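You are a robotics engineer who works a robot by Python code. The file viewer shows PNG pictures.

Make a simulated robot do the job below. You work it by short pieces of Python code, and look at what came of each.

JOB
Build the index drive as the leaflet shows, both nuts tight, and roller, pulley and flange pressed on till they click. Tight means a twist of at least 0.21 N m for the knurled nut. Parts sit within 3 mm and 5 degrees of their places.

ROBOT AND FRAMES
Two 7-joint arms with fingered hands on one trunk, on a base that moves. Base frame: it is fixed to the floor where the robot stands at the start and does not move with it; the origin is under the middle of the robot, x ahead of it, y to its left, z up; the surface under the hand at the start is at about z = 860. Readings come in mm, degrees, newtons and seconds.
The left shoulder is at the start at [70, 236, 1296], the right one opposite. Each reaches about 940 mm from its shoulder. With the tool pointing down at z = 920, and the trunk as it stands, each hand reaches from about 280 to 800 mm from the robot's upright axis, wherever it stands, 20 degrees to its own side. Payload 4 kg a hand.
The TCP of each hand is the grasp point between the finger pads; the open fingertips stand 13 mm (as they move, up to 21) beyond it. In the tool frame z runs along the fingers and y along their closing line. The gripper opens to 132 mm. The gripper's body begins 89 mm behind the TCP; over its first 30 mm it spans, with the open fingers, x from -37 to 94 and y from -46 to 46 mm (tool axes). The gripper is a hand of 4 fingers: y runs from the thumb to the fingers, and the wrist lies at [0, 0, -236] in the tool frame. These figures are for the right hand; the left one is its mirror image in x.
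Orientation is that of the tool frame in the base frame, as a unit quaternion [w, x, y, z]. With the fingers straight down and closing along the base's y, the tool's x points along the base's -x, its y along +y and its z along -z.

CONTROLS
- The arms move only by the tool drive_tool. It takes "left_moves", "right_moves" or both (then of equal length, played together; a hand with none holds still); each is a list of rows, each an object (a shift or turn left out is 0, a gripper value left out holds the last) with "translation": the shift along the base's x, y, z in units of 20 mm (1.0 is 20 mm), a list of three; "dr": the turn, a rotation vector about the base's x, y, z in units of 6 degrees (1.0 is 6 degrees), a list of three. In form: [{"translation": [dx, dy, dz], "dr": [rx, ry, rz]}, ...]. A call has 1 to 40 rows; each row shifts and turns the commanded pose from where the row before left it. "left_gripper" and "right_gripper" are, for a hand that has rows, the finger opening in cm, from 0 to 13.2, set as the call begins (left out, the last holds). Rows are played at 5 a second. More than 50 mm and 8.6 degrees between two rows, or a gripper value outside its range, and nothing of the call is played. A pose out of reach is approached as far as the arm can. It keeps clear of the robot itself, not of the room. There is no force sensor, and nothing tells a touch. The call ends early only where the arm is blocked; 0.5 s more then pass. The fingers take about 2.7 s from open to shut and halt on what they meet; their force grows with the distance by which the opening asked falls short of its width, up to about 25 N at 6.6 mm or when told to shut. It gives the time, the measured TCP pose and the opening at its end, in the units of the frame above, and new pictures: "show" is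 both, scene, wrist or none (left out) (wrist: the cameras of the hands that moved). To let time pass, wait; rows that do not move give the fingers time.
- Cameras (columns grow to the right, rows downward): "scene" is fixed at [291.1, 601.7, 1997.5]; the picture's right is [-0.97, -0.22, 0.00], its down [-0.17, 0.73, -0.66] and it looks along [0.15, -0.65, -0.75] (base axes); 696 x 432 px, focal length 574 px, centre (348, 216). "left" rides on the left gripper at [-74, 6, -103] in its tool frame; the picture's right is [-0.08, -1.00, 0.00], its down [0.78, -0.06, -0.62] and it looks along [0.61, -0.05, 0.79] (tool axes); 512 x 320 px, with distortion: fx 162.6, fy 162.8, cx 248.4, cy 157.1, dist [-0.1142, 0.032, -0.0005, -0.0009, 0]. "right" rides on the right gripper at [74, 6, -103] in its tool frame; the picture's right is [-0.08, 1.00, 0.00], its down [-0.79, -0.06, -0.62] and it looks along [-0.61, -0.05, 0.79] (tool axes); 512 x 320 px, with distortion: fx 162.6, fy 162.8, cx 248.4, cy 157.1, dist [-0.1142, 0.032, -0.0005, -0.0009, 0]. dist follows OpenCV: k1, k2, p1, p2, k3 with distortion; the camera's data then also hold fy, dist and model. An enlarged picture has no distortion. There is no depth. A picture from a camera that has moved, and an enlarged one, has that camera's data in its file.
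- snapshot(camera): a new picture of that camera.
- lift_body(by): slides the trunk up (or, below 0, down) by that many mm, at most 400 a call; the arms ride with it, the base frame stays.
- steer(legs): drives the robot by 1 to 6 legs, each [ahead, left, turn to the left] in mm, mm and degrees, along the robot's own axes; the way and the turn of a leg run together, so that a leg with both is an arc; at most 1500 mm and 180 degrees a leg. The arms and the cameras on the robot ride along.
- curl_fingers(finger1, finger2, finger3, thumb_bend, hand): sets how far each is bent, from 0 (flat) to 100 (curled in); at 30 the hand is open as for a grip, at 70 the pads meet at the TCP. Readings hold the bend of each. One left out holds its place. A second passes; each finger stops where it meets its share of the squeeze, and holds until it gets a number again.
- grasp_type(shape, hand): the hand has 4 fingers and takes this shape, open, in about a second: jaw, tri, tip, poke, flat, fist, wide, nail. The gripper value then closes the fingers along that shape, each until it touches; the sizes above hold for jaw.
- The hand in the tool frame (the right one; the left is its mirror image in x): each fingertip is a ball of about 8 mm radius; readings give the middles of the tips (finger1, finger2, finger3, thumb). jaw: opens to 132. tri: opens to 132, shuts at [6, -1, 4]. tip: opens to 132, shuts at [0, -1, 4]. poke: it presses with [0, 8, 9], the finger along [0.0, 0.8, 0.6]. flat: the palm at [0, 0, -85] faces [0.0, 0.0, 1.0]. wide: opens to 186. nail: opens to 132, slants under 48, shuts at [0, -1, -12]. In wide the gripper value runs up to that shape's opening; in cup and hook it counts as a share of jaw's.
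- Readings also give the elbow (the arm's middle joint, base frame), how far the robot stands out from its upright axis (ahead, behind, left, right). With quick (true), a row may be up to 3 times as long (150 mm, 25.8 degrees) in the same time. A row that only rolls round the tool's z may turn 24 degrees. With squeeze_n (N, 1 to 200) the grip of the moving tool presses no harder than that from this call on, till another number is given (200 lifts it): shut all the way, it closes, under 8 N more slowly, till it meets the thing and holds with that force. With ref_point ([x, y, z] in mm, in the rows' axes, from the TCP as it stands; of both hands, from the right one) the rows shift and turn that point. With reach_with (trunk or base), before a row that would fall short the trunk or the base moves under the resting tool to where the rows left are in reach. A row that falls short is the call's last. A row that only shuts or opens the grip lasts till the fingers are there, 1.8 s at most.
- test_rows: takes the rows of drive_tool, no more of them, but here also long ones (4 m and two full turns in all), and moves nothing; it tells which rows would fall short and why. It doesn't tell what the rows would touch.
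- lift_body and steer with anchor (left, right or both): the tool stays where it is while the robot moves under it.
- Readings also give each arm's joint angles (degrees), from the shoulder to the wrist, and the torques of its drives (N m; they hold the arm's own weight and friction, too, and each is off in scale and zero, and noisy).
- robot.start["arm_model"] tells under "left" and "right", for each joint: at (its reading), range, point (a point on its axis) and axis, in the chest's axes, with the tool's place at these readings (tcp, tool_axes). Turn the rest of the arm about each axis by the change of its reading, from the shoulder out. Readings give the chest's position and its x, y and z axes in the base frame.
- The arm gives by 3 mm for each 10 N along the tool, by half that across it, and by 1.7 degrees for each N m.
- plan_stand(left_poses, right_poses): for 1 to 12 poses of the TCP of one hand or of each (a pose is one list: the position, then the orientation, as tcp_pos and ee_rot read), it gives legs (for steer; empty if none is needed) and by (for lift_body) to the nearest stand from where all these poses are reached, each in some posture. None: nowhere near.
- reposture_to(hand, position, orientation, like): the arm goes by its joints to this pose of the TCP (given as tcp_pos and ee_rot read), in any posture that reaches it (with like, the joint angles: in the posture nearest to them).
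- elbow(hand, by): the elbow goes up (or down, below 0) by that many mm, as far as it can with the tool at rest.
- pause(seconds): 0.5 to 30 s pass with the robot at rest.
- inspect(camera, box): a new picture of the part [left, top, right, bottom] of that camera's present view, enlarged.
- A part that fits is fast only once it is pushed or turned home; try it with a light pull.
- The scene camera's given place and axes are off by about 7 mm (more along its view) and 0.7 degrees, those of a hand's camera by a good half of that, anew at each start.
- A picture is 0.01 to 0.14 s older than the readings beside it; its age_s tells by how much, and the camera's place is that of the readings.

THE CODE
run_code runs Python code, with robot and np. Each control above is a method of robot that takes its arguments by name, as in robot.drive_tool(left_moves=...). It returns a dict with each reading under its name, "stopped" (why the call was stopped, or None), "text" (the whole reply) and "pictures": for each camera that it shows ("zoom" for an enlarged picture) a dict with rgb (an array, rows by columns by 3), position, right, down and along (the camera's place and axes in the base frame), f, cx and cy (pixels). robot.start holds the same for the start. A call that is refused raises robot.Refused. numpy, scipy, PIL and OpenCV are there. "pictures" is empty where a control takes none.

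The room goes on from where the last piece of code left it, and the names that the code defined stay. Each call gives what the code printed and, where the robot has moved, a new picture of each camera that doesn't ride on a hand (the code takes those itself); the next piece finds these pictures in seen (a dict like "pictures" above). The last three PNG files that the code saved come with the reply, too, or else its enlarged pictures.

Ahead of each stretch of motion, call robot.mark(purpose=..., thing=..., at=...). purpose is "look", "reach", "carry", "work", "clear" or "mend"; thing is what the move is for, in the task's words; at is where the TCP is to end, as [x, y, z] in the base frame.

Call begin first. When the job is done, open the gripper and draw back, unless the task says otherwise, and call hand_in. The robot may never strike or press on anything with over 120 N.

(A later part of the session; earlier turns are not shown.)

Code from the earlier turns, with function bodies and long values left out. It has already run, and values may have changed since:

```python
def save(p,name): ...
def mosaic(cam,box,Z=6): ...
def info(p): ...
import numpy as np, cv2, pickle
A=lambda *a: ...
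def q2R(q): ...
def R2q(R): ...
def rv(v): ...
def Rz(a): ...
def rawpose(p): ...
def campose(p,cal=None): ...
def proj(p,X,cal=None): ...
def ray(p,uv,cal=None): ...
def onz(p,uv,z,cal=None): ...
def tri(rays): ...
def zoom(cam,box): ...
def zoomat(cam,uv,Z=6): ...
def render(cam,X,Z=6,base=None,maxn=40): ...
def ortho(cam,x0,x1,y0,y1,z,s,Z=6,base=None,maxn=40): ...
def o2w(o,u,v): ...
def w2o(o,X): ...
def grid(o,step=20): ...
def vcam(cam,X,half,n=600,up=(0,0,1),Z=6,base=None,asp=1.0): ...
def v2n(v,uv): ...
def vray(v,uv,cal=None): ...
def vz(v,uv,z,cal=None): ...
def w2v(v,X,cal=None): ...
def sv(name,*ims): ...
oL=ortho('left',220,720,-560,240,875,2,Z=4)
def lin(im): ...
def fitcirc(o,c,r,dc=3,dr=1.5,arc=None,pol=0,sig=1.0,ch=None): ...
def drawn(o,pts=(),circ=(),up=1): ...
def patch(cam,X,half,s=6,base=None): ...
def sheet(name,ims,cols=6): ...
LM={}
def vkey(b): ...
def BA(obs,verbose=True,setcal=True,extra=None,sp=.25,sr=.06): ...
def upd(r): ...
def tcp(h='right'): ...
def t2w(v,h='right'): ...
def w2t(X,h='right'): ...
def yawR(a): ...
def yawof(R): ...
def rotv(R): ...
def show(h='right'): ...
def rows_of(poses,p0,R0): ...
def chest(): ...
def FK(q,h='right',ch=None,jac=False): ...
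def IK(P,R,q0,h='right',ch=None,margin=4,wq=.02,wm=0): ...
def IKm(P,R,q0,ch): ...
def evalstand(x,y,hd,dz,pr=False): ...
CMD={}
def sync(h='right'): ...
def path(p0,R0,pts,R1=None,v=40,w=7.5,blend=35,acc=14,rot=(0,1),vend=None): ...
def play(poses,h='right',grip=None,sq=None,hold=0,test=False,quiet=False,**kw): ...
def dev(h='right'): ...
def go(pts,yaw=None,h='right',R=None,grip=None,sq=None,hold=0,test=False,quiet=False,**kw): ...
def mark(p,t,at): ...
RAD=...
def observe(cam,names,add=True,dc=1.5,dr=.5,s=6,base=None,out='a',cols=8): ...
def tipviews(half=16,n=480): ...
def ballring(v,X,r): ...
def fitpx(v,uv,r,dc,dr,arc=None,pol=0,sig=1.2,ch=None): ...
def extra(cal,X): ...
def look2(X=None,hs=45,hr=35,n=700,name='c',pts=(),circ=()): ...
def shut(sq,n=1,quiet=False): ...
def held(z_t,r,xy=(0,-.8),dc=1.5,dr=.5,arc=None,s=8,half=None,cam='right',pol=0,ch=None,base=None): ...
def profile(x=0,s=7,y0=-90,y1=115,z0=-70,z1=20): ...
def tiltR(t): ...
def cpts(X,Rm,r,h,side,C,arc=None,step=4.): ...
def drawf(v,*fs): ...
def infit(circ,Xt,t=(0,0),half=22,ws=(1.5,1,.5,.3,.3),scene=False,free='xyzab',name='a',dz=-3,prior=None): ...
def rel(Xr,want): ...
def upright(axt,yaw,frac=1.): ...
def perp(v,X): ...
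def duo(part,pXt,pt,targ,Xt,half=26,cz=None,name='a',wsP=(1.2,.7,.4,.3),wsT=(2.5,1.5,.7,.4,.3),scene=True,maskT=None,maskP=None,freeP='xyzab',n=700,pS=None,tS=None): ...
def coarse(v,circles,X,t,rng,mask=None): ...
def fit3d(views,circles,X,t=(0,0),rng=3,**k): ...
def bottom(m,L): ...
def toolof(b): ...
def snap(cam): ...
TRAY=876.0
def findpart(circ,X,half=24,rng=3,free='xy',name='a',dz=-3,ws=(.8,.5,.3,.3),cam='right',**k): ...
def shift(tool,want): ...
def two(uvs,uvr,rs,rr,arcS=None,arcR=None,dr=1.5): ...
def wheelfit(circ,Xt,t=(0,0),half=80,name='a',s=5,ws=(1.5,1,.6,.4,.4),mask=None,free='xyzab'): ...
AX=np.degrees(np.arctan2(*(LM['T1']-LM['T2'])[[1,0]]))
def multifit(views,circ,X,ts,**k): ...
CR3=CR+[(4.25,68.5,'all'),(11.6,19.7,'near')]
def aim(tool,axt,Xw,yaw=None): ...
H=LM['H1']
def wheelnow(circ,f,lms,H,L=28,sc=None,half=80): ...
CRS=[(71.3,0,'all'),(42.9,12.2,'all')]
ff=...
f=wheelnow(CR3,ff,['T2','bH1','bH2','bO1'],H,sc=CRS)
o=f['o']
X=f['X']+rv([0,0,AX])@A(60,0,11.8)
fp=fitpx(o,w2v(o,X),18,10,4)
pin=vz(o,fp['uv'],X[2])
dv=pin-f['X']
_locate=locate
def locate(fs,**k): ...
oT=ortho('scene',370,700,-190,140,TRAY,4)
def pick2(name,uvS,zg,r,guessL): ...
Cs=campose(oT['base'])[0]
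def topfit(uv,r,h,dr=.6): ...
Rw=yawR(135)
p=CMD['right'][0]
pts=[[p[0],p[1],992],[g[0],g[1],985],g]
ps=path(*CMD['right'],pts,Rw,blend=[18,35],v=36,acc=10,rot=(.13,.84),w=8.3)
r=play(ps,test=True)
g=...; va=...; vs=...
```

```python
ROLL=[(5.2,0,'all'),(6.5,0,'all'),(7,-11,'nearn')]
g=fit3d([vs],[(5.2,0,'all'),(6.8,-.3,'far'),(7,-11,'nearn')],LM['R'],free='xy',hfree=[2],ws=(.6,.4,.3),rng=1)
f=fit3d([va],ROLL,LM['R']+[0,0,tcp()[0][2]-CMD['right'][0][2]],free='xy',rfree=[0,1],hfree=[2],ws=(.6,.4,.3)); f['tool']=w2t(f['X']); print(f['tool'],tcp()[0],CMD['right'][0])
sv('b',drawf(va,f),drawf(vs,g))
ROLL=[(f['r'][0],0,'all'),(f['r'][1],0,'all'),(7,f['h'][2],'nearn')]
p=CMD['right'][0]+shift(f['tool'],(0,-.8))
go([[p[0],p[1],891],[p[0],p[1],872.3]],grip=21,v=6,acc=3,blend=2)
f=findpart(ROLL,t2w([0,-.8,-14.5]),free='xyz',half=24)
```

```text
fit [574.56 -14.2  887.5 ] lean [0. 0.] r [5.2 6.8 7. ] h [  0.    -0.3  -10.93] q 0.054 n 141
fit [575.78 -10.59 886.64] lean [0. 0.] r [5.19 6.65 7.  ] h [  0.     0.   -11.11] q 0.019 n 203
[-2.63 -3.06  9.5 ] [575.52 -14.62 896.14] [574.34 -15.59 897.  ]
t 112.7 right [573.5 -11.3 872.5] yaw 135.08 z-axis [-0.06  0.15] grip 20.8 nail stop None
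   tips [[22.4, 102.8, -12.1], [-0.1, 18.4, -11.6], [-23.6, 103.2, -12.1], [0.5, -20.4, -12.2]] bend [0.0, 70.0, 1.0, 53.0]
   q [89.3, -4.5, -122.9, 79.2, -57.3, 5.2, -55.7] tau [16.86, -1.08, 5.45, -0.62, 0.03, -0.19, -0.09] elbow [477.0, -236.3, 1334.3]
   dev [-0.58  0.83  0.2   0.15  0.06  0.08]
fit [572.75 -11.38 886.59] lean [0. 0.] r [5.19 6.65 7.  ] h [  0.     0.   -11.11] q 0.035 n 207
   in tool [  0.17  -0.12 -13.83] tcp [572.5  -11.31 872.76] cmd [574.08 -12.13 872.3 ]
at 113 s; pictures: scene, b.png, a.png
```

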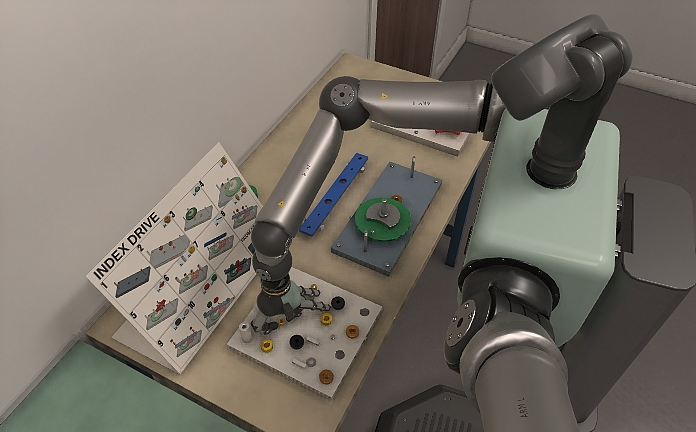

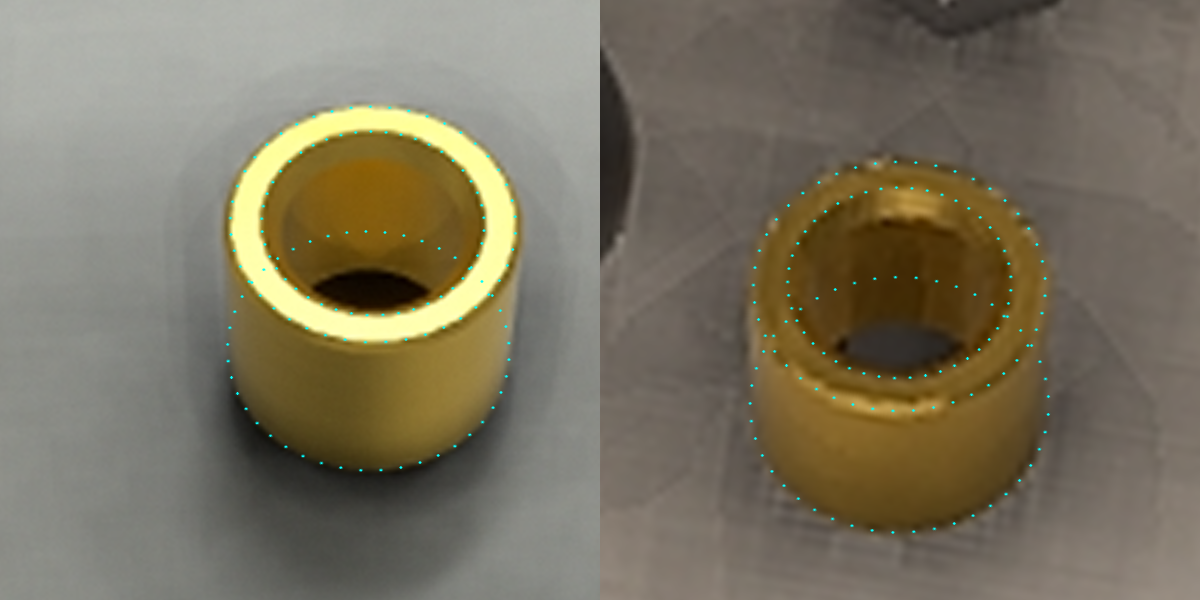

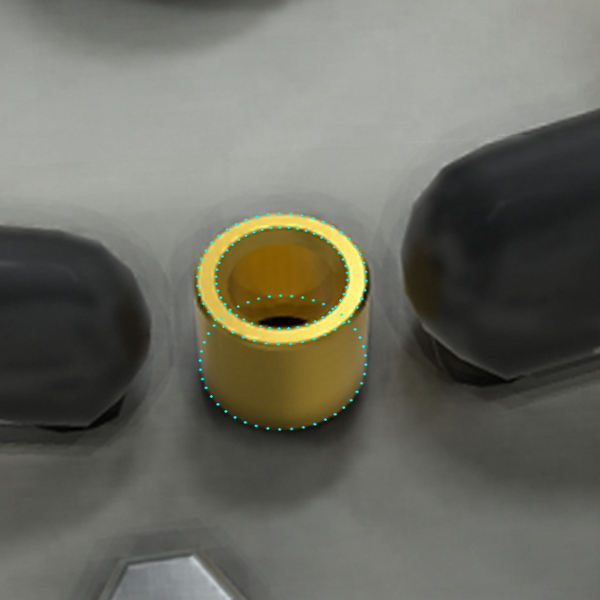

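```python
shut(8,3)
mark('carry','roller',(422,-293,897))
go(CMD['right'][0]+[0,0,22],v=6,acc=2.5)
f=infit(ROLL,f['tool'],half=22,ws=(1,.6,.4,.3))
```

```text
t 113.8 right [573.4 -12.1 871.4] yaw 135.08 z-axis [-0.51 -0.04] grip 12.4 nail stop None
   tips [[23.2, 99.3, -10.0], [0.3, 12.1, -11.5], [-23.0, 99.8, -9.7], [-0.5, -16.0, -13.8]] bend [4.0, 73.0, 4.0, 90.0]
   q [89.3, -4.5, -123.0, 79.1, -57.4, 5.4, -55.7] tau [17.92, -1.1, 7.1, -0.9, 0.45, -0.34, -0.11] elbow [475.6, -237.9, 1333.9]
   dev [-0.68  0.03 -0.9  -0.04  0.51  0.08]
t 116.2 right [572.9 -11.8 892.4] yaw 134.97 z-axis [-0.21  0.09] grip 10.2 nail stop None
   tips [[23.2, 77.5, 3.0], [0.4, 12.1, -11.0], [-23.2, 83.8, 0.8], [-0.3, -15.5, -13.3]] bend [26.0, 73.0, 20.0, 90.0]
   q [91.5, -3.5, -121.4, 81.7, -58.8, 5.9, -54.6] tau [18.88, -0.81, 7.38, -0.92, -0.04, -0.11, -0.02] elbow [480.0, -241.3, 1349.4]
   dev [-1.18  0.33 -1.9   0.09  0.21 -0.03]
fit [573.83 -11.41 908.02] lean [-1.17 -1.85] r [5.19 6.65 7.  ] h [  0.     0.   -11.11] q 0.040 n 188
   in tool [ -0.21  -0.48 -14.05] lean in tool [0.25 2.27]
at 116 s; pictures: scene, a.png
```

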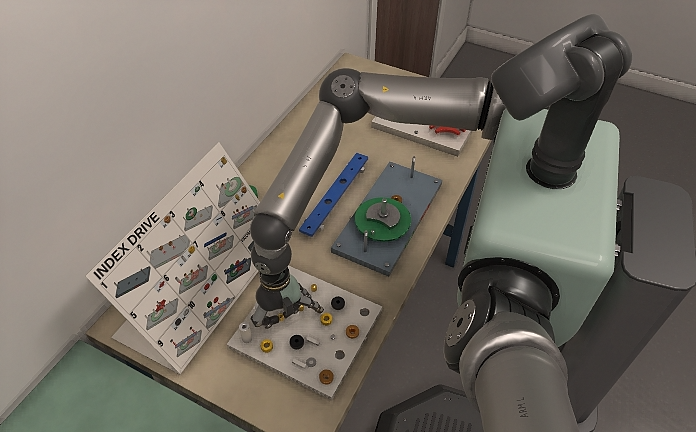

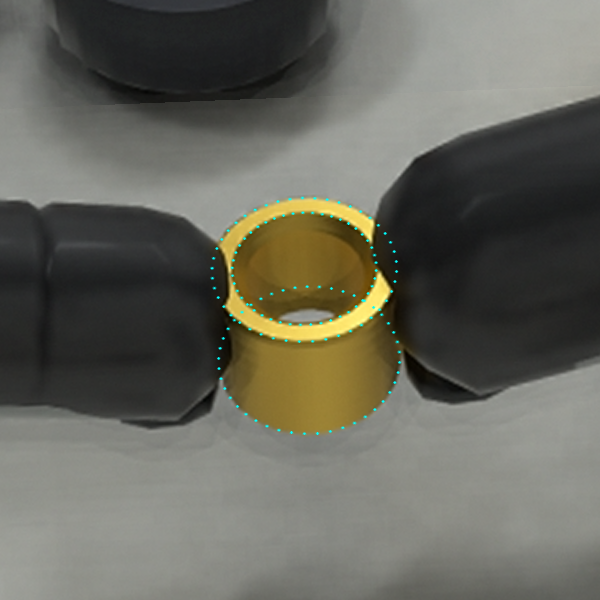

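```python
PIN=[(2.9,0,'all'),(4,-1.1,'near')]
X=A(423.7,-293.6,911.5); v=vcam('scene',X,10,400); gp=fit3d([v],PIN,X,free='xy',rfree=[0],ws=(.6,.4,.3),rng=2); LM['pin']=gp['X']; sv('c',drawf(v,gp))
Rp=upright(f['axt'],66); g=LM['pin']+[0,0,17]-Rp@f['tool']
p=CMD['right'][0]; pts=[[p[0],p[1],985],[g[0],g[1],995],g]
ps=path(*CMD['right'],pts,Rp,blend=[35,22],v=32,acc=8,rot=(.15,.72))
r=play(ps,test=True)
if 'every row' in r['text']:
    play(ps)
    m=duo(ROLL,f['tool'],f['axt'],PIN,LM['pin'],half=18,wsP=(.8,.5,.4,.3),wsT=(.7,.4,.3)); print(bottom(m,11))
    fs=observe('scene',['C2','N1','N2','W2','SP1','SP2'],add=False,out='b')
```

```text
fit [ 422.95 -294.23  911.5 ] lean [0. 0.] r [3.15 4.  ] h [ 0.  -1.1] q 0.045 n 106
21 every row is in reach
right fingertips at the last pose, as now bent (base frame): [[341.0, -283.0, 913.0], [411.0, -289.0, 925.0], [354.0, -239.0, 916.0], [436.0, -300.0, 926.0]]
t 120.7 right [ 422.4 -294.2  913.1] yaw 66.23 z-axis [-2.22  0.88] grip 9.3 nail stop None
   tips [[23.2, 77.5, 3.0], [-0.4, 11.0, -12.2], [-22.5, 81.6, 3.0], [-0.3, -15.5, -13.3]] bend [27.0, 73.0, 23.0, 90.0]
   q [92.2, 52.1, -121.0, 125.6, -65.0, -13.1, -2.5] tau [13.81, -1.26, 7.07, 2.86, -0.01, -0.12, -0.04] elbow [335.7, -535.6, 1348.7]
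   dev [ 0.52 -0.14 -1.38  0.19  0.03  0.23]
 hand part  fit [ 422.86 -295.47  927.86] lean [ 2.88 -1.83] r [5.19 6.65 7.  ] h [  0.     0.   -11.11] q 0.048 n 195
 hand targetnumpy/_core/fromnumeric.py:3860: RuntimeWarning: Mean of empty slice.
  return _methods._mean(a, axis=axis, dtype=dtype,
numpy/_core/_methods.py:144: RuntimeWarning: invalid value encountered in scalar divide
  ret = ret.dtype.type(ret / rcount)
fit [ 398.69 -271.43  923.57] lean [0. 0.] r [2.9 4. ] h [ 0.  -1.1] q nan n 0
 scene targ fit [ 422.98 -294.37  911.5 ] lean [0. 0.] r [2.9 4. ] h [ 0.  -1.1] q 0.104 n 96
 scene part fit [ 446.41 -315.5   915.79] lean [ 2.88 -1.83] r [5.19 6.65 7.  ] h [  0.     0.   -11.11] q 0.127 n 31
 D hand [ 24.17 -24.04   4.29] scene [ 23.43 -21.13   4.29] both [ 24.26 -22.84   2.55] lean [ 2.88 -1.83] tool [  0.38  -1.73 -14.3 ] true-cmd [ 23.25 -22.96 -12.91]
[ 23.71 -22.49  -8.43]
C2 scene [479.41 -42.81 887.72] d [ 0.05 -0.02] r 12.94 q 0.04 good 0.93
N1 scene [527.41  28.22 891.43] d [ 0.04 -0.01] r 4.30 q 0.02 good 0.94
N2 scene [462.97 -87.5  891.34] d [0.06 0.01] r 4.28 q 0.03 good 1.00
W2 scene [587.92 -94.97 878.  ] d [-0.05  0.06] r 11.32 q 0.09 good 0.91
SP1 scene [622.43 -19.33 927.  ] d [0.02 0.02] r 10.98 q 0.04 good 0.92
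SP2 scene [637.81  38.87 927.  ] d [0.13 0.12] r 10.84 q 0.06 good 0.82
at 121 s; pictures: scene, c.png, a.png, b.png
```

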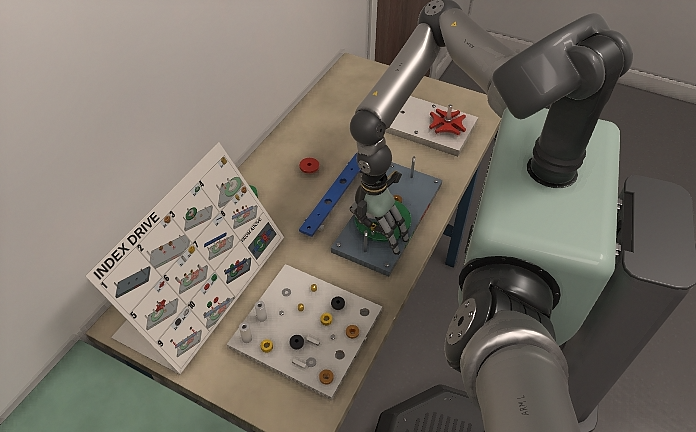

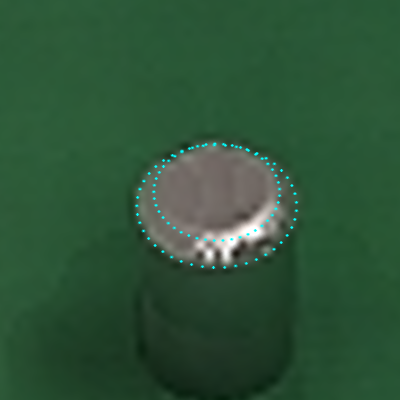

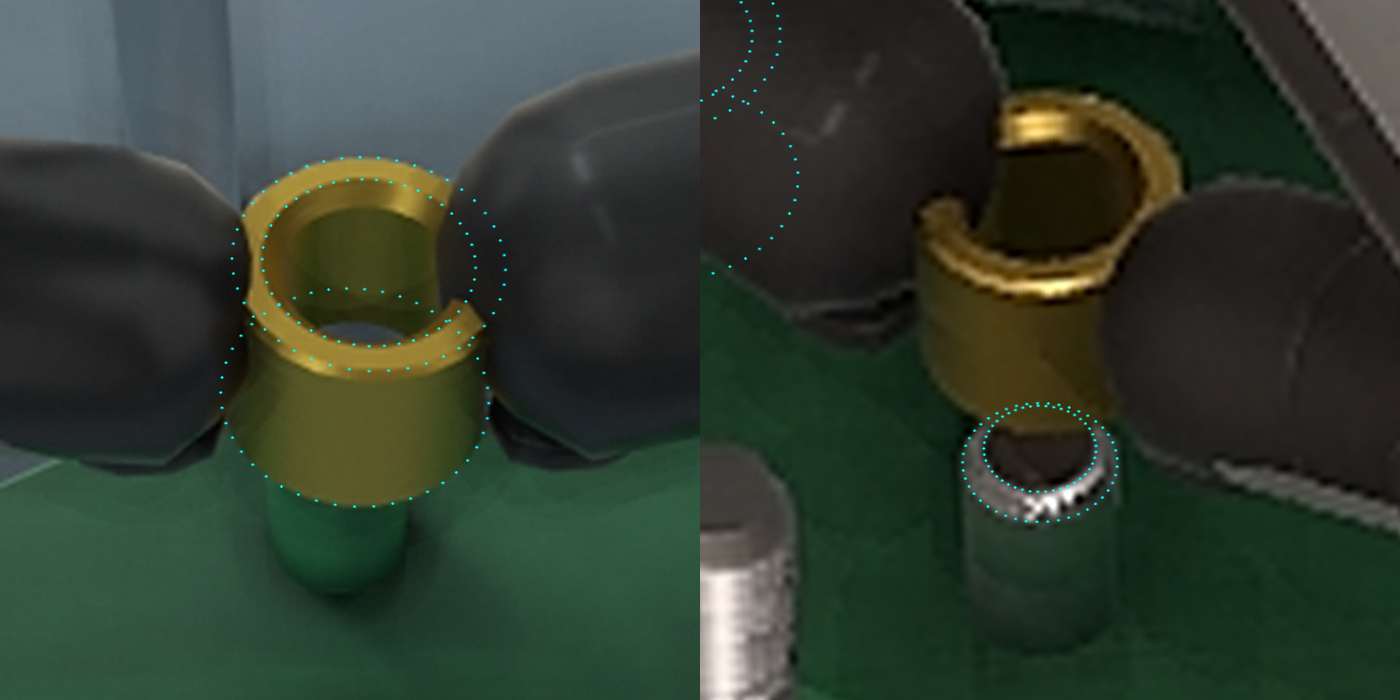

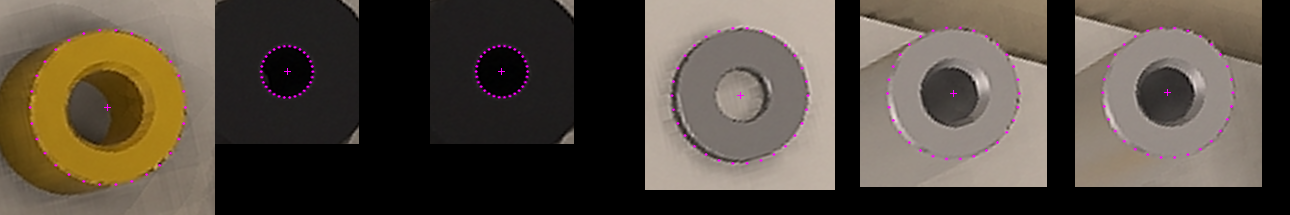

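```python
OFF=np.zeros(3)
PINB=[(4,-12,'near')]
def duo2(*a,**k):
    global OFF; OFF=np.zeros(3); return duo(*a,**k)
m=duo2(ROLL,m['tool'],m['axt'],PINB,LM['pin'],half=20,wsP=(.8,.5,.4,.3),wsT=(.7,.4,.3),tS=[(3.1,0,'near'),(4,-1.1,'near')],cz=916); print(bottom(m,11))
```

```text
hand part  fit [ 422.82 -295.57  928.11] lean [ 2.61 -1.65] r [5.19 6.65 7.  ] h [  0.     0.   -11.11] q 0.036 n 188
 hand targetfit [ 422.91 -292.2   910.66] lean [0. 0.] r [4.] h [-12.] q 0.065 n 36
 scene targ fit [ 423.33 -294.64  911.5 ] lean [0. 0.] r [3.1 4. ] h [ 0.  -1.1] q 0.085 n 54
 scene part fit [ 423.2  -297.45  928.95] lean [ 2.61 -1.65] r [5.19 6.65 7.  ] h [  0.     0.   -11.11] q 0.096 n 169
 D hand [-0.09 -3.37 17.45] scene [-0.13 -2.81 17.45] both [-0.02 -3.13 17.1 ] lean [ 2.61 -1.65] tool [  0.49  -1.73 -14.55] true-cmd [-0.98 -2.19  0.  ]
[-0.52 -2.81  6.12]
at 121 s; pictures: a.png
```

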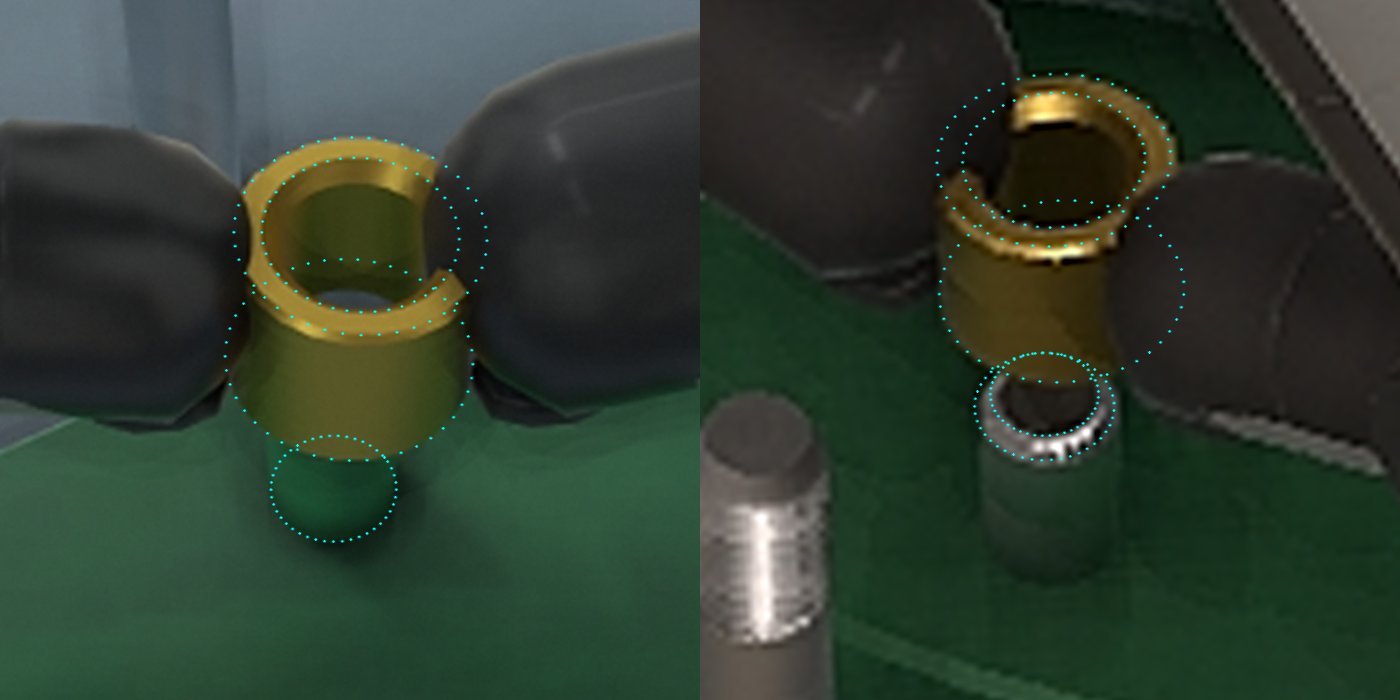

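```python
def fix(m,L,dz,rot=1.,gain=1.):
    R=tcp()[1]; c=np.cross(m['ax'],[0,0,1.]); dR=rv(np.degrees(c)*rot); v=R@m['tool']-L*m['ax']; d=bottom(m,L)
    return CMD['right'][0]+v-dR@v+[-d[0]*gain,-d[1]*gain,dz], dR@CMD['right'][1]
g,Rg=fix(m,11,-3.5); go(g,R=Rg,v=3,acc=3)
m=duo2(ROLL,m['tool'],m['axt'],[(4,-12,'nearn')],LM['pin'],half=20,wsP=(.8,.5,.4,.3),wsT=(.7,.4,.3),tS=[(4,-1.1,'nearn'),(4,-12,'nearn')],cz=914); print(bottom(m,11))
```

```text
t 121.9 right [ 422.1 -291.4  910.9] yaw 66.18 z-axis [ 0.56 -0.86] grip 9.3 nail stop None
   tips [[23.2, 77.5, 3.0], [-0.4, 11.0, -12.2], [-22.5, 81.6, 3.0], [-0.3, -15.5, -13.3]] bend [27.0, 73.0, 23.0, 90.0]
   q [91.5, 51.2, -121.4, 127.3, -65.0, -17.9, 0.1] tau [13.84, -1.57, 7.03, 2.9, 0.1, 0.02, 0.02] elbow [339.9, -529.7, 1347.2]
   dev [-0.47 -0.05  0.01  0.09 -0.13  0.19]
 hand part  fit [ 422.76 -292.37  925.11] lean [ 0.04 -0.4 ] r [5.19 6.65 7.  ] h [  0.     0.   -11.11] q 0.040 n 191
 hand targetfit [ 422.84 -291.82  911.53] lean [0. 0.] r [4.] h [-12.] q 0.102 n 26
 scene targ fit [ 423.12 -294.23  911.5 ] lean [0. 0.] r [4. 4.] h [ -1.1 -12. ] q 0.120 n 45
 scene part fit [ 422.78 -294.32  925.08] lean [ 0.04 -0.4 ] r [5.19 6.65 7.  ] h [  0.     0.   -11.11] q 0.097 n 160
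 D hand [-0.08 -0.55 13.58] scene [-0.34 -0.09 13.58] both [-0.14 -0.38 13.32] lean [ 0.04 -0.4 ] tool [  0.26  -1.74 -14.16] true-cmd [-1.05 -2.67  0.  ]
[-0.15 -0.3   2.32]
at 122 s; pictures: scene, a.png
```

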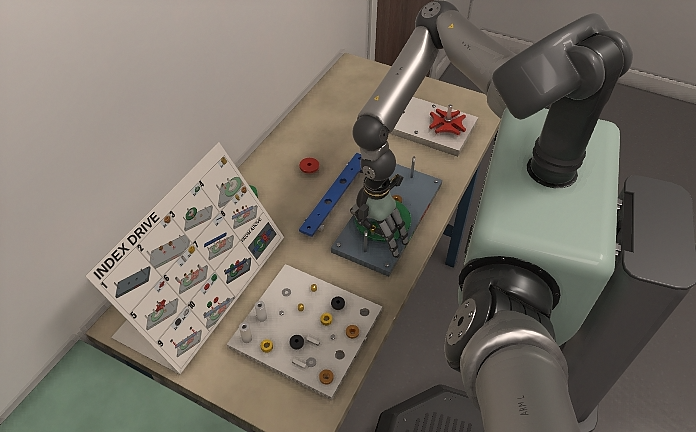

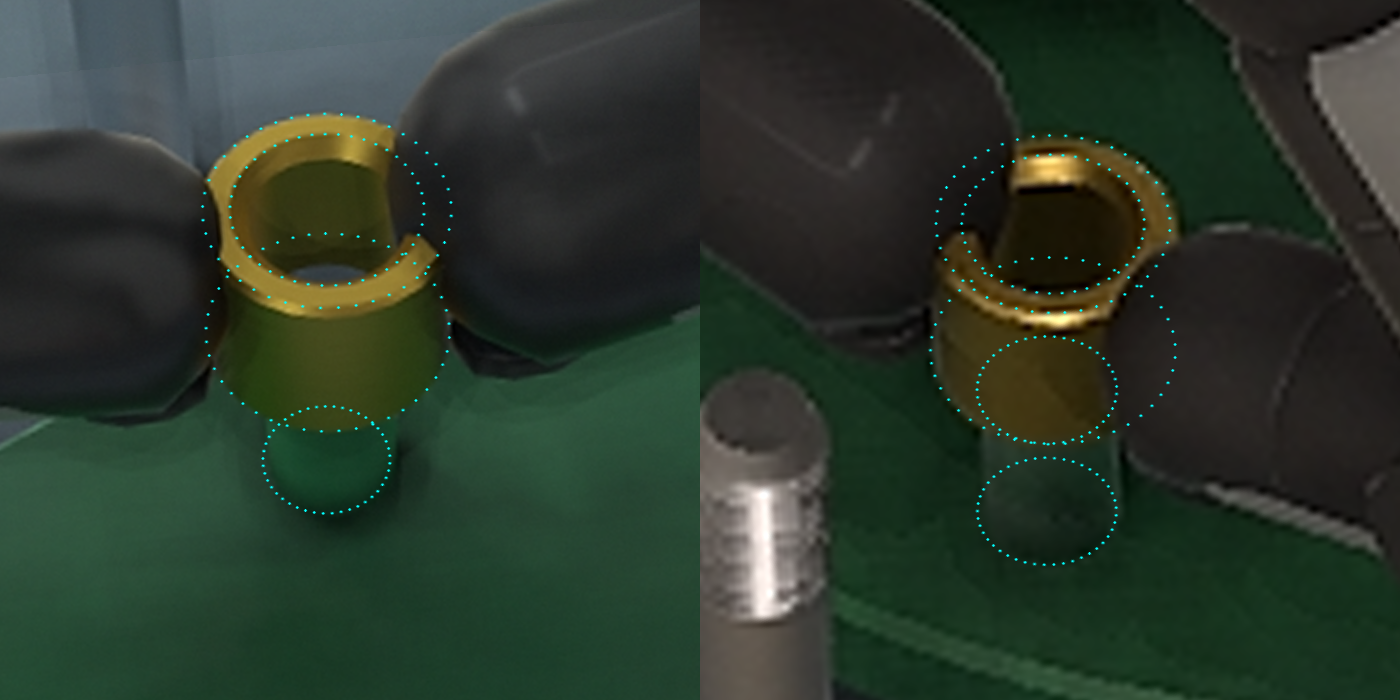

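```python
mark('work','roller',CMD['right'][0]+[0,0,-14])
p=CMD['right'][0]+[.1,.3,0]
go(p+[0,0,-8],v=2.5,acc=2)
f=infit(ROLL,m['tool'],half=20,ws=(1,.6,.4,.3),name='b',scene=True)
if dev()[2]<1.5 and abs(f['tool'][2]-m['tool'][2])<1.2:
    go(p+[0,0,-13.5],v=1.8,acc=2)
    f=infit(ROLL,m['tool'],half=20,ws=(1,.6,.4,.3),scene=True)
```

```text
t 123.2 right [ 422.7 -292.2  902.4] yaw 66.18 z-axis [ 0.56 -0.86] grip 9.4 nail stop None
   tips [[23.2, 77.5, 3.0], [-0.4, 11.0, -12.2], [-22.5, 81.6, 3.0], [-0.3, -15.5, -13.3]] bend [27.0, 73.0, 23.0, 90.0]
   q [90.4, 50.7, -121.6, 126.3, -64.1, -18.6, -0.7] tau [12.65, -1.62, 6.56, 2.53, 0.14, -0.02, -0.07] elbow [342.1, -531.0, 1338.9]
   dev [ 0.03 -1.15 -0.49  0.09 -0.13  0.19]
fit [ 423.32 -292.73  917.09] lean [0.11 0.01] r [5.19 6.65 7.  ] h [  0.     0.   -11.11] q 0.034 n 186
   in tool [  0.4   -1.77 -14.34] lean in tool [ 0.47 -0.87]
t 125.1 right [ 422.4 -291.3  895.8] yaw 66.18 z-axis [ 0.56 -0.86] grip 8.8 nail stop None
   tips [[23.2, 77.5, 3.0], [0.0, 11.1, -11.4], [-22.5, 77.7, 4.5], [0.0, -14.9, -13.0]] bend [27.0, 73.0, 27.0, 90.0]
   q [89.5, 50.4, -121.7, 125.6, -63.5, -19.2, -1.2] tau [13.41, -1.57, 6.83, 3.0, 0.02, 0.16, 0.0] elbow [342.1, -530.2, 1342.1]
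   dev [-0.27 -0.25 -1.59  0.09 -0.13  0.19]
fit [ 422.43 -291.01  911.78] lean [0.41 0.77] r [5.19 6.65 7.  ] h [  0.     0.   -11.11] q 0.036 n 192
   in tool [  0.15  -1.33 -14.01] lean in tool [-0.28 -0.89]
at 125 s; pictures: scene, b.png, a.png
```

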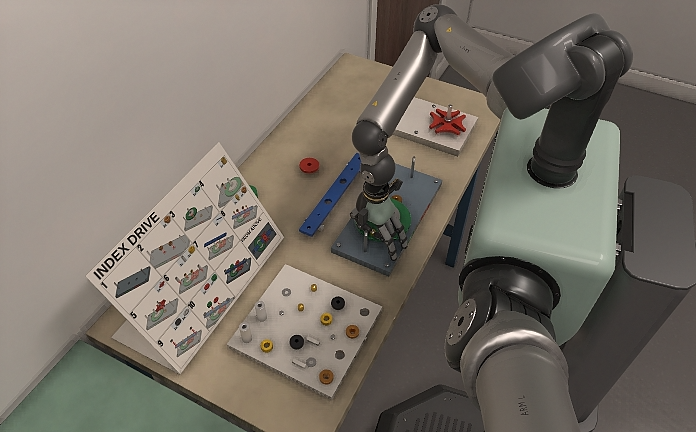

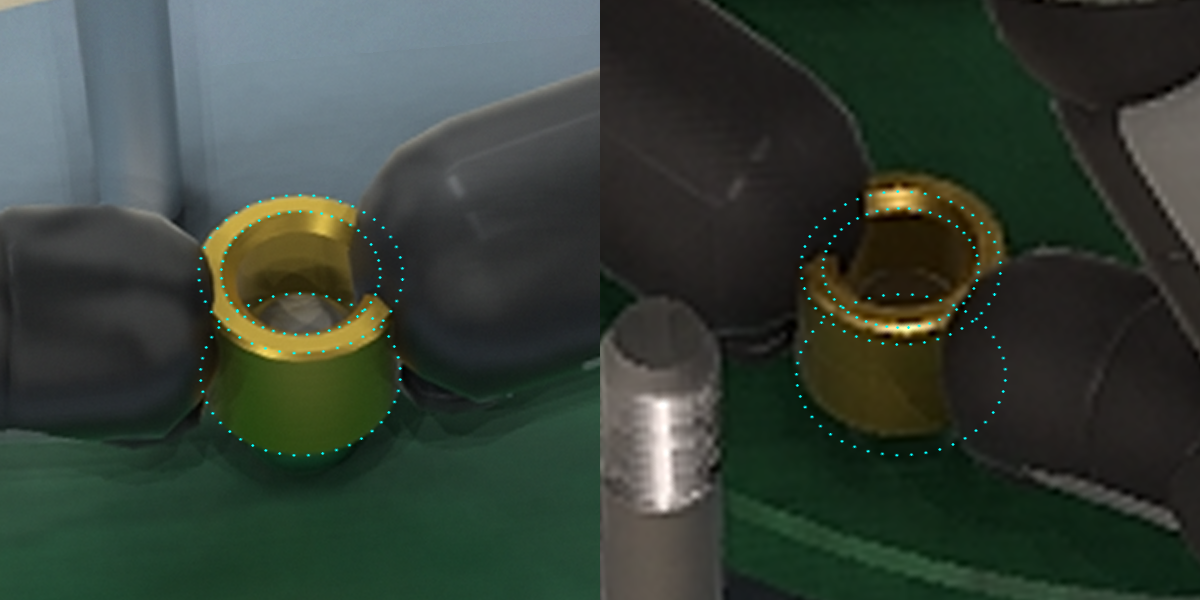

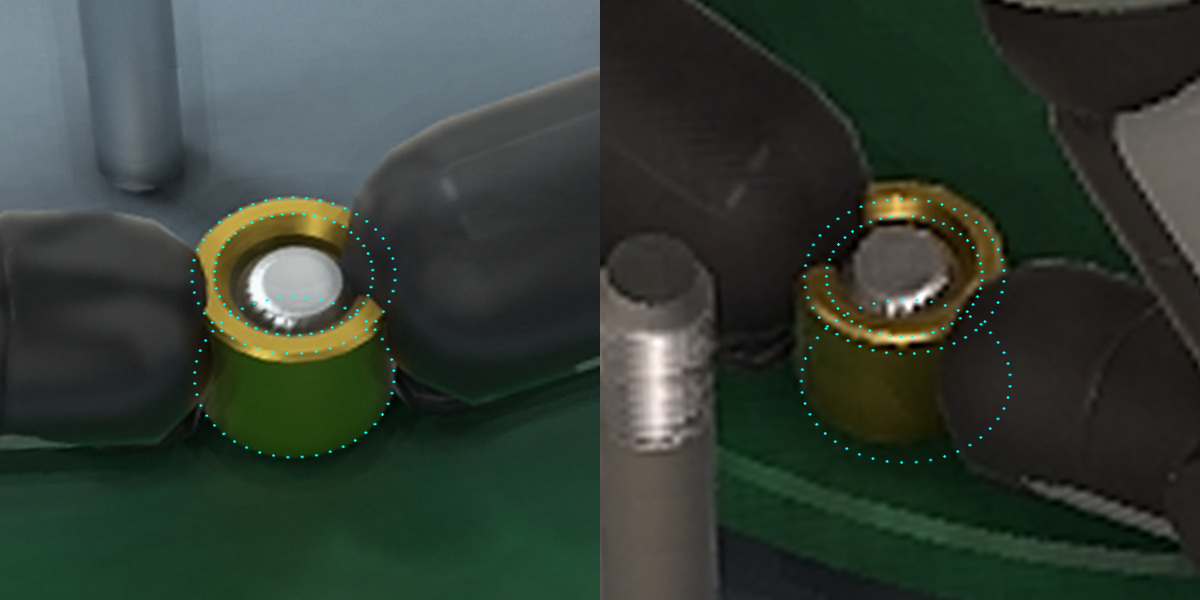

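```python
def pinrel(f,name='b'):
    v=f['v'][0]; g=fit3d([v],[(2.9,0,'all')],f['X']+[0,0,-.5],free='xy',rng=1.5,ws=(.5,.3,.3),pr=False)
    C,d=vray(v,w2v(v,g['X'])); X,e=tri([(C,d),(f['X'],f['ax'])]); print('pin top above roller top %.2f'%(X[2]-f['X'][2])); return X[2]-f['X'][2]
pinrel(f)
go(p+[0,0,-17.5],v=1.2,acc=1.5)
f=infit(ROLL,m['tool'],half=20,ws=(1,.6,.4,.3),scene=True); pinrel(f); print(tcp()[0],CMD['right'][0])
```

```text
pin top above roller top -0.77
t 126.4 right [ 422.6 -291.3  893.4] yaw 66.18 z-axis [ 0.56 -0.86] grip 8.8 nail stop None
   tips [[23.2, 77.5, 3.0], [0.0, 11.1, -11.4], [-22.5, 77.7, 4.5], [0.0, -14.9, -13.0]] bend [27.0, 73.0, 27.0, 90.0]
   q [89.0, 50.3, -121.8, 125.2, -63.1, -19.5, -1.5] tau [11.84, -1.26, 5.09, 1.77, -0.39, 0.05, -0.02] elbow [344.7, -528.8, 1335.2]
   dev [-0.07 -0.25  0.01  0.09 -0.13  0.19]
fit [ 423.35 -289.64  908.26] lean [1.2  3.31] r [5.19 6.65 7.  ] h [  0.     0.   -11.11] q 0.029 n 185
   in tool [ -0.37  -1.24 -14.1 ] lean in tool [-3.09 -0.52]
pin top above roller top 0.21
[ 422.2  -289.65  894.15] [ 422.67 -291.05  893.39]
at 126 s; pictures: scene, a.png
```

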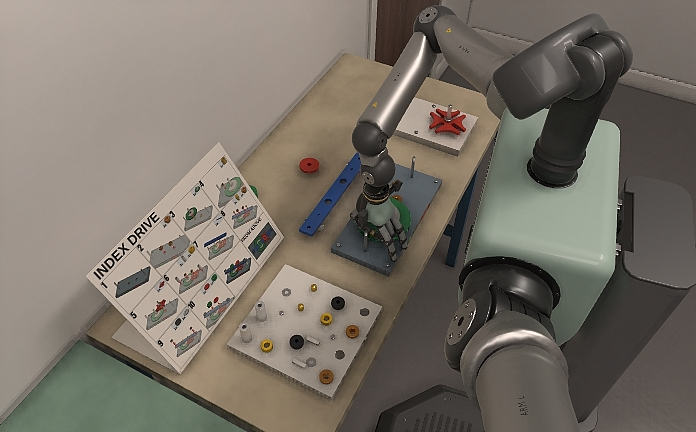

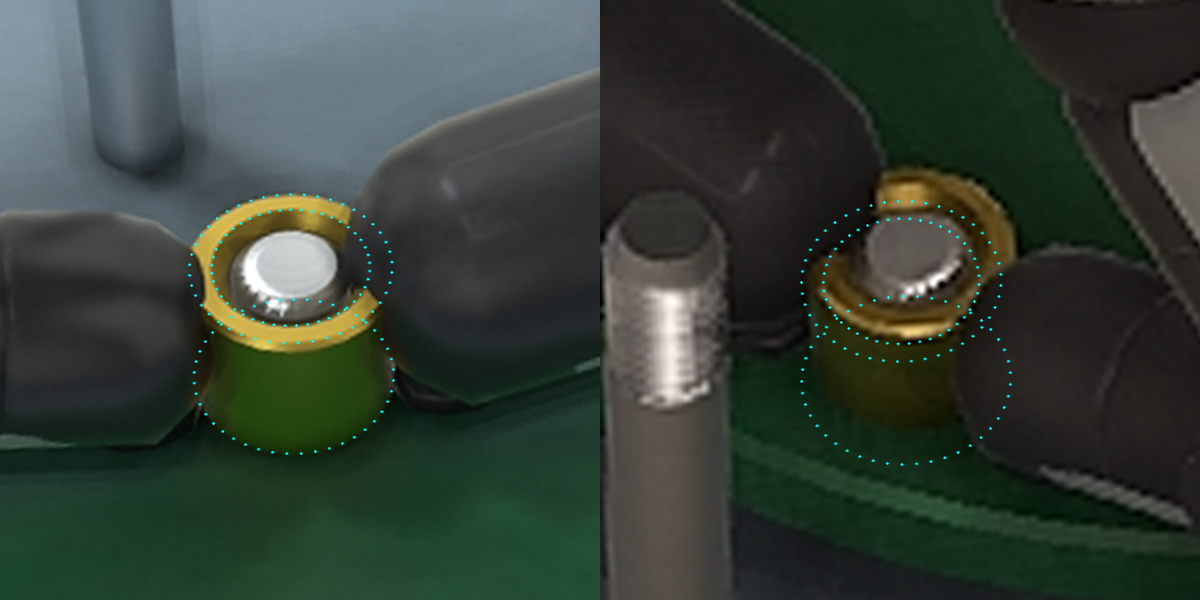

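```python
go(p+[0,.5,-21],v=1.2,acc=1.5)
f=infit(ROLL,f['tool'],f['t'],half=20,ws=(1,.6,.4,.3),scene=True); pinrel(f); print(tcp()[0],CMD['right'][0])
oS=patch('scene',A(LM['H1'][0],LM['H1'][1],899),90,4); sv('c',oS)
```

```text
t 127.3 right [ 423.8 -290.1  891.3] yaw 66.18 z-axis [ 0.44 -0.67] grip 8.8 nail stop None
   tips [[23.2, 77.5, 3.0], [0.0, 11.1, -11.4], [-22.5, 77.7, 4.5], [0.0, -14.9, -13.0]] bend [26.0, 73.0, 26.0, 90.0]
   q [88.7, 50.1, -121.8, 124.7, -62.9, -19.4, -1.9] tau [10.85, -0.47, 4.9, 2.23, -0.47, -0.08, 0.0] elbow [344.9, -525.1, 1333.0]
   dev [ 1.13  0.45  1.41  0.28 -0.01  0.19]
fit [ 423.66 -288.25  906.06] lean [2.26 6.06] r [5.19 6.65 7.  ] h [  0.     0.   -11.11] q 0.028 n 191
   in tool [ -0.95  -1.12 -14.02] lean in tool [-5.96 -0.22]
pin top above roller top 0.24
[ 422.34 -288.83  892.04] [ 422.67 -290.55  889.89]
at 127 s; pictures: scene, a.png, c.png
```

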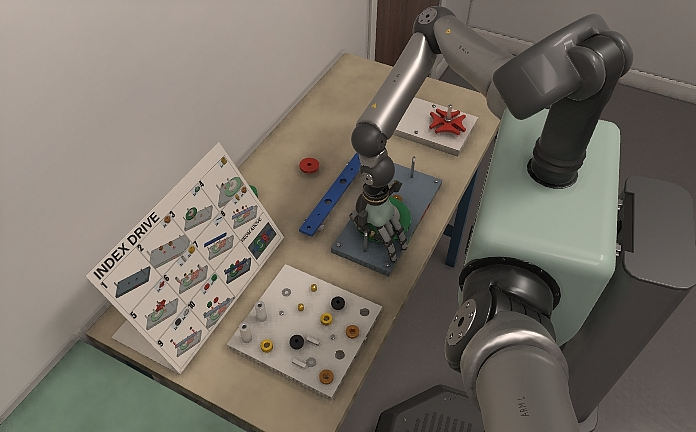

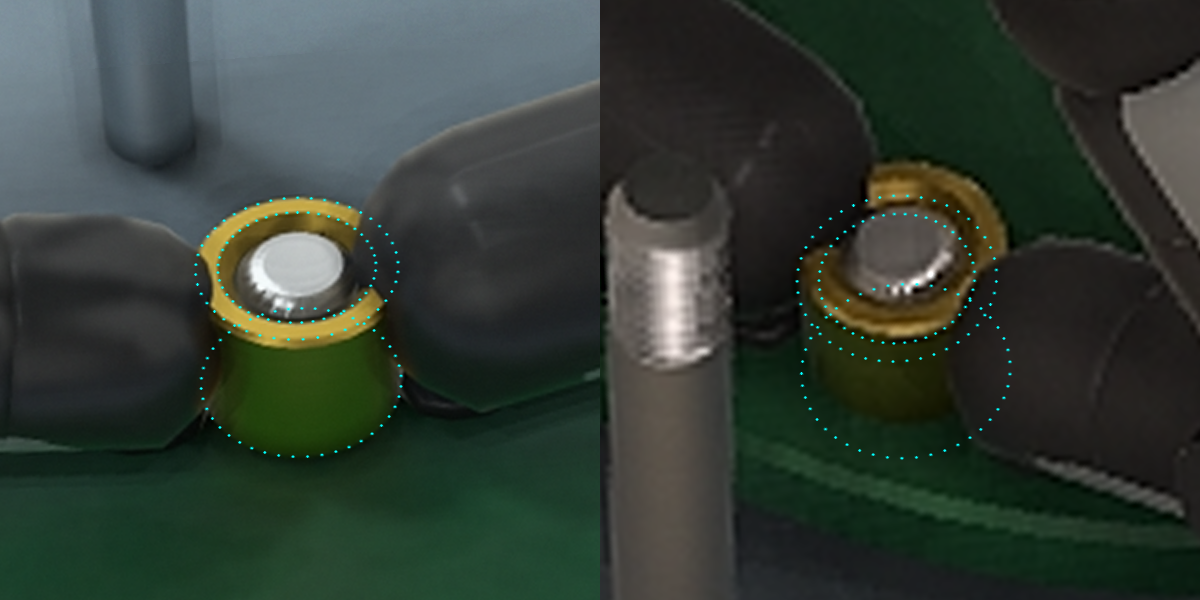

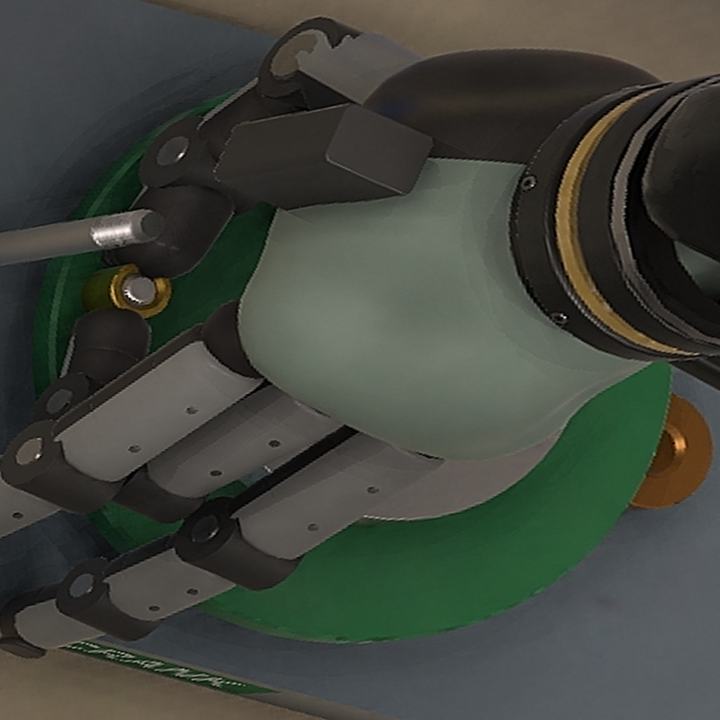

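```python
go(p+[0,0,-11.3],v=1.8,acc=1.5)
f=infit(ROLL,f['tool'],(0,-1),half=20,ws=(1,.6,.4,.3),scene=True); pinrel(f); print(tcp()[0],CMD['right'][0])
```

```text
t 128.8 right [ 422.5 -290.9  898. ] yaw 66.17 z-axis [ 0.53 -0.61] grip 7.9 nail stop None
   tips [[23.2, 77.5, 3.0], [0.0, 11.1, -11.4], [-22.5, 77.7, 4.5], [-0.2, -13.5, -11.2]] bend [26.0, 73.0, 27.0, 89.0]
   q [89.5, 50.6, -121.4, 125.8, -63.9, -19.1, -1.0] tau [13.46, -0.36, 7.01, 3.33, 0.26, 0.06, -0.08] elbow [340.0, -528.2, 1336.2]
   dev [-0.17  0.15 -1.59  0.34 -0.1   0.19]
fit [ 421.83 -291.79  912.07] lean [-0.07 -0.11] r [5.19 6.65 7.  ] h [  0.     0.   -11.11] q 0.036 n 184
   in tool [  0.54  -1.43 -13.45] lean in tool [ 0.74 -0.73]
pin top above roller top 0.46
[ 420.84 -290.92  898.6 ] [ 422.67 -291.05  899.59]
at 129 s; pictures: scene, a.png
```

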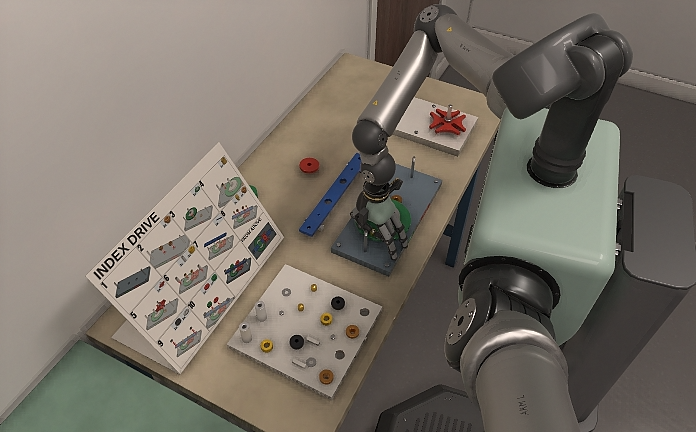

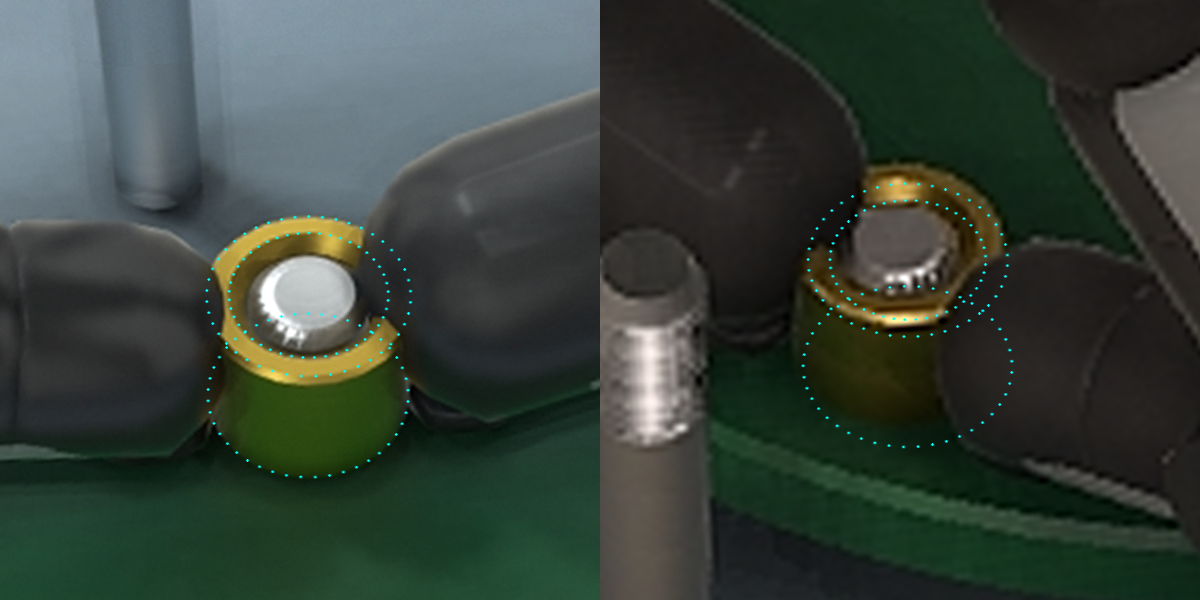

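```python
go(p+[0,0,-8.8],v=1.5,acc=1.5)
f=infit(ROLL,f['tool'],(0,-1),half=20,ws=(1,.6,.4,.3),scene=True); pinrel(f); print(tcp()[0],CMD['right'][0])
```

```text
t 129.5 right [ 421.7 -292.1  899.5] yaw 66.18 z-axis [ 0.6  -0.71] grip 7.3 nail stop None
   tips [[23.2, 77.5, 3.0], [0.0, 11.1, -11.4], [-22.5, 77.7, 4.5], [-0.2, -13.5, -11.2]] bend [26.0, 73.0, 27.0, 89.0]
   q [89.7, 50.8, -121.3, 126.0, -64.1, -19.0, -1.0] tau [14.01, -1.26, 8.11, 3.29, 0.38, 0.09, -0.05] elbow [342.6, -531.6, 1338.3]
   dev [-0.97 -1.05 -2.59  0.25 -0.17  0.19]
fit [ 422.81 -292.02  913.34] lean [-0.34 -1.38] r [5.19 6.65 7.  ] h [  0.     0.   -11.11] q 0.036 n 177
   in tool [  0.66  -1.21 -12.94] lean in tool [ 1.8  -0.99]
pin top above roller top 0.52
[ 422.09 -291.07  900.37] [ 422.67 -291.05  902.09]
at 130 s; pictures: scene, a.png
```

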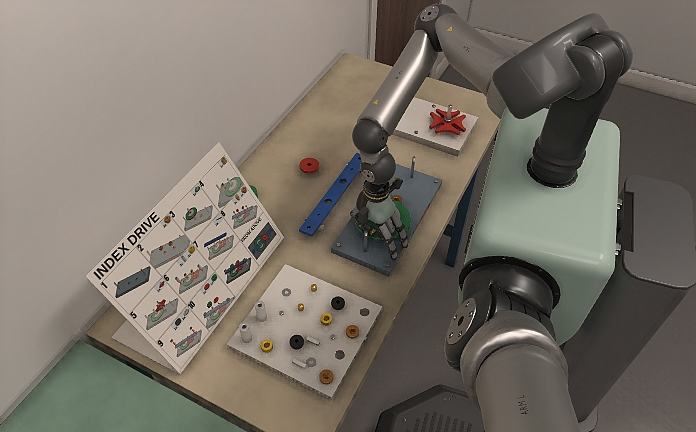

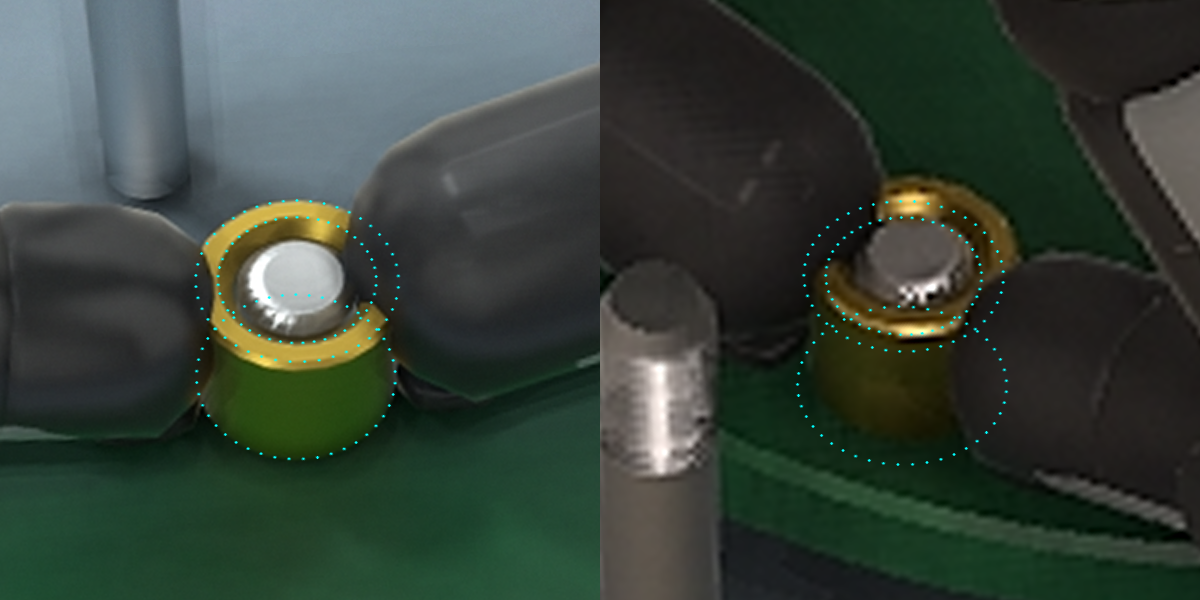

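```python
go(p+[0,0,-13.7],v=3,acc=2,quiet=True)
mark('clear','roller',CMD['right'][0]+[0,0,90]); play([CMD['right']],grip=26,sq=200,hold=1)
b=snap('right'); oR_=patch('right',A(LM['pin'][0],LM['pin'][1]-15,905),45,8,b); sv('b',oR_)
oS2=ortho('scene',215,360,-880,-700,903,6); sv('a',oS2)
```

```text
t 132.5 right [ 422.2 -291.   895.7] yaw 66.08 z-axis [ 0.5  -0.77] grip 23.3 nail stop None
   tips [[23.6, 98.4, -8.2], [0.3, 12.6, -17.0], [-22.9, 96.1, -6.1], [0.4, -15.3, -16.1]] bend [6.0, 74.0, 7.0, 55.0]
   q [90.1, 50.0, -122.8, 125.5, -62.7, -19.1, -1.0] tau [12.68, -1.75, 6.64, 2.44, -0.02, 0.03, -0.12] elbow [345.0, -527.7, 1342.1]
   dev [-0.47  0.05 -1.49  0.19 -0.07  0.09]
at 132 s; pictures: scene, b.png, a.png
```

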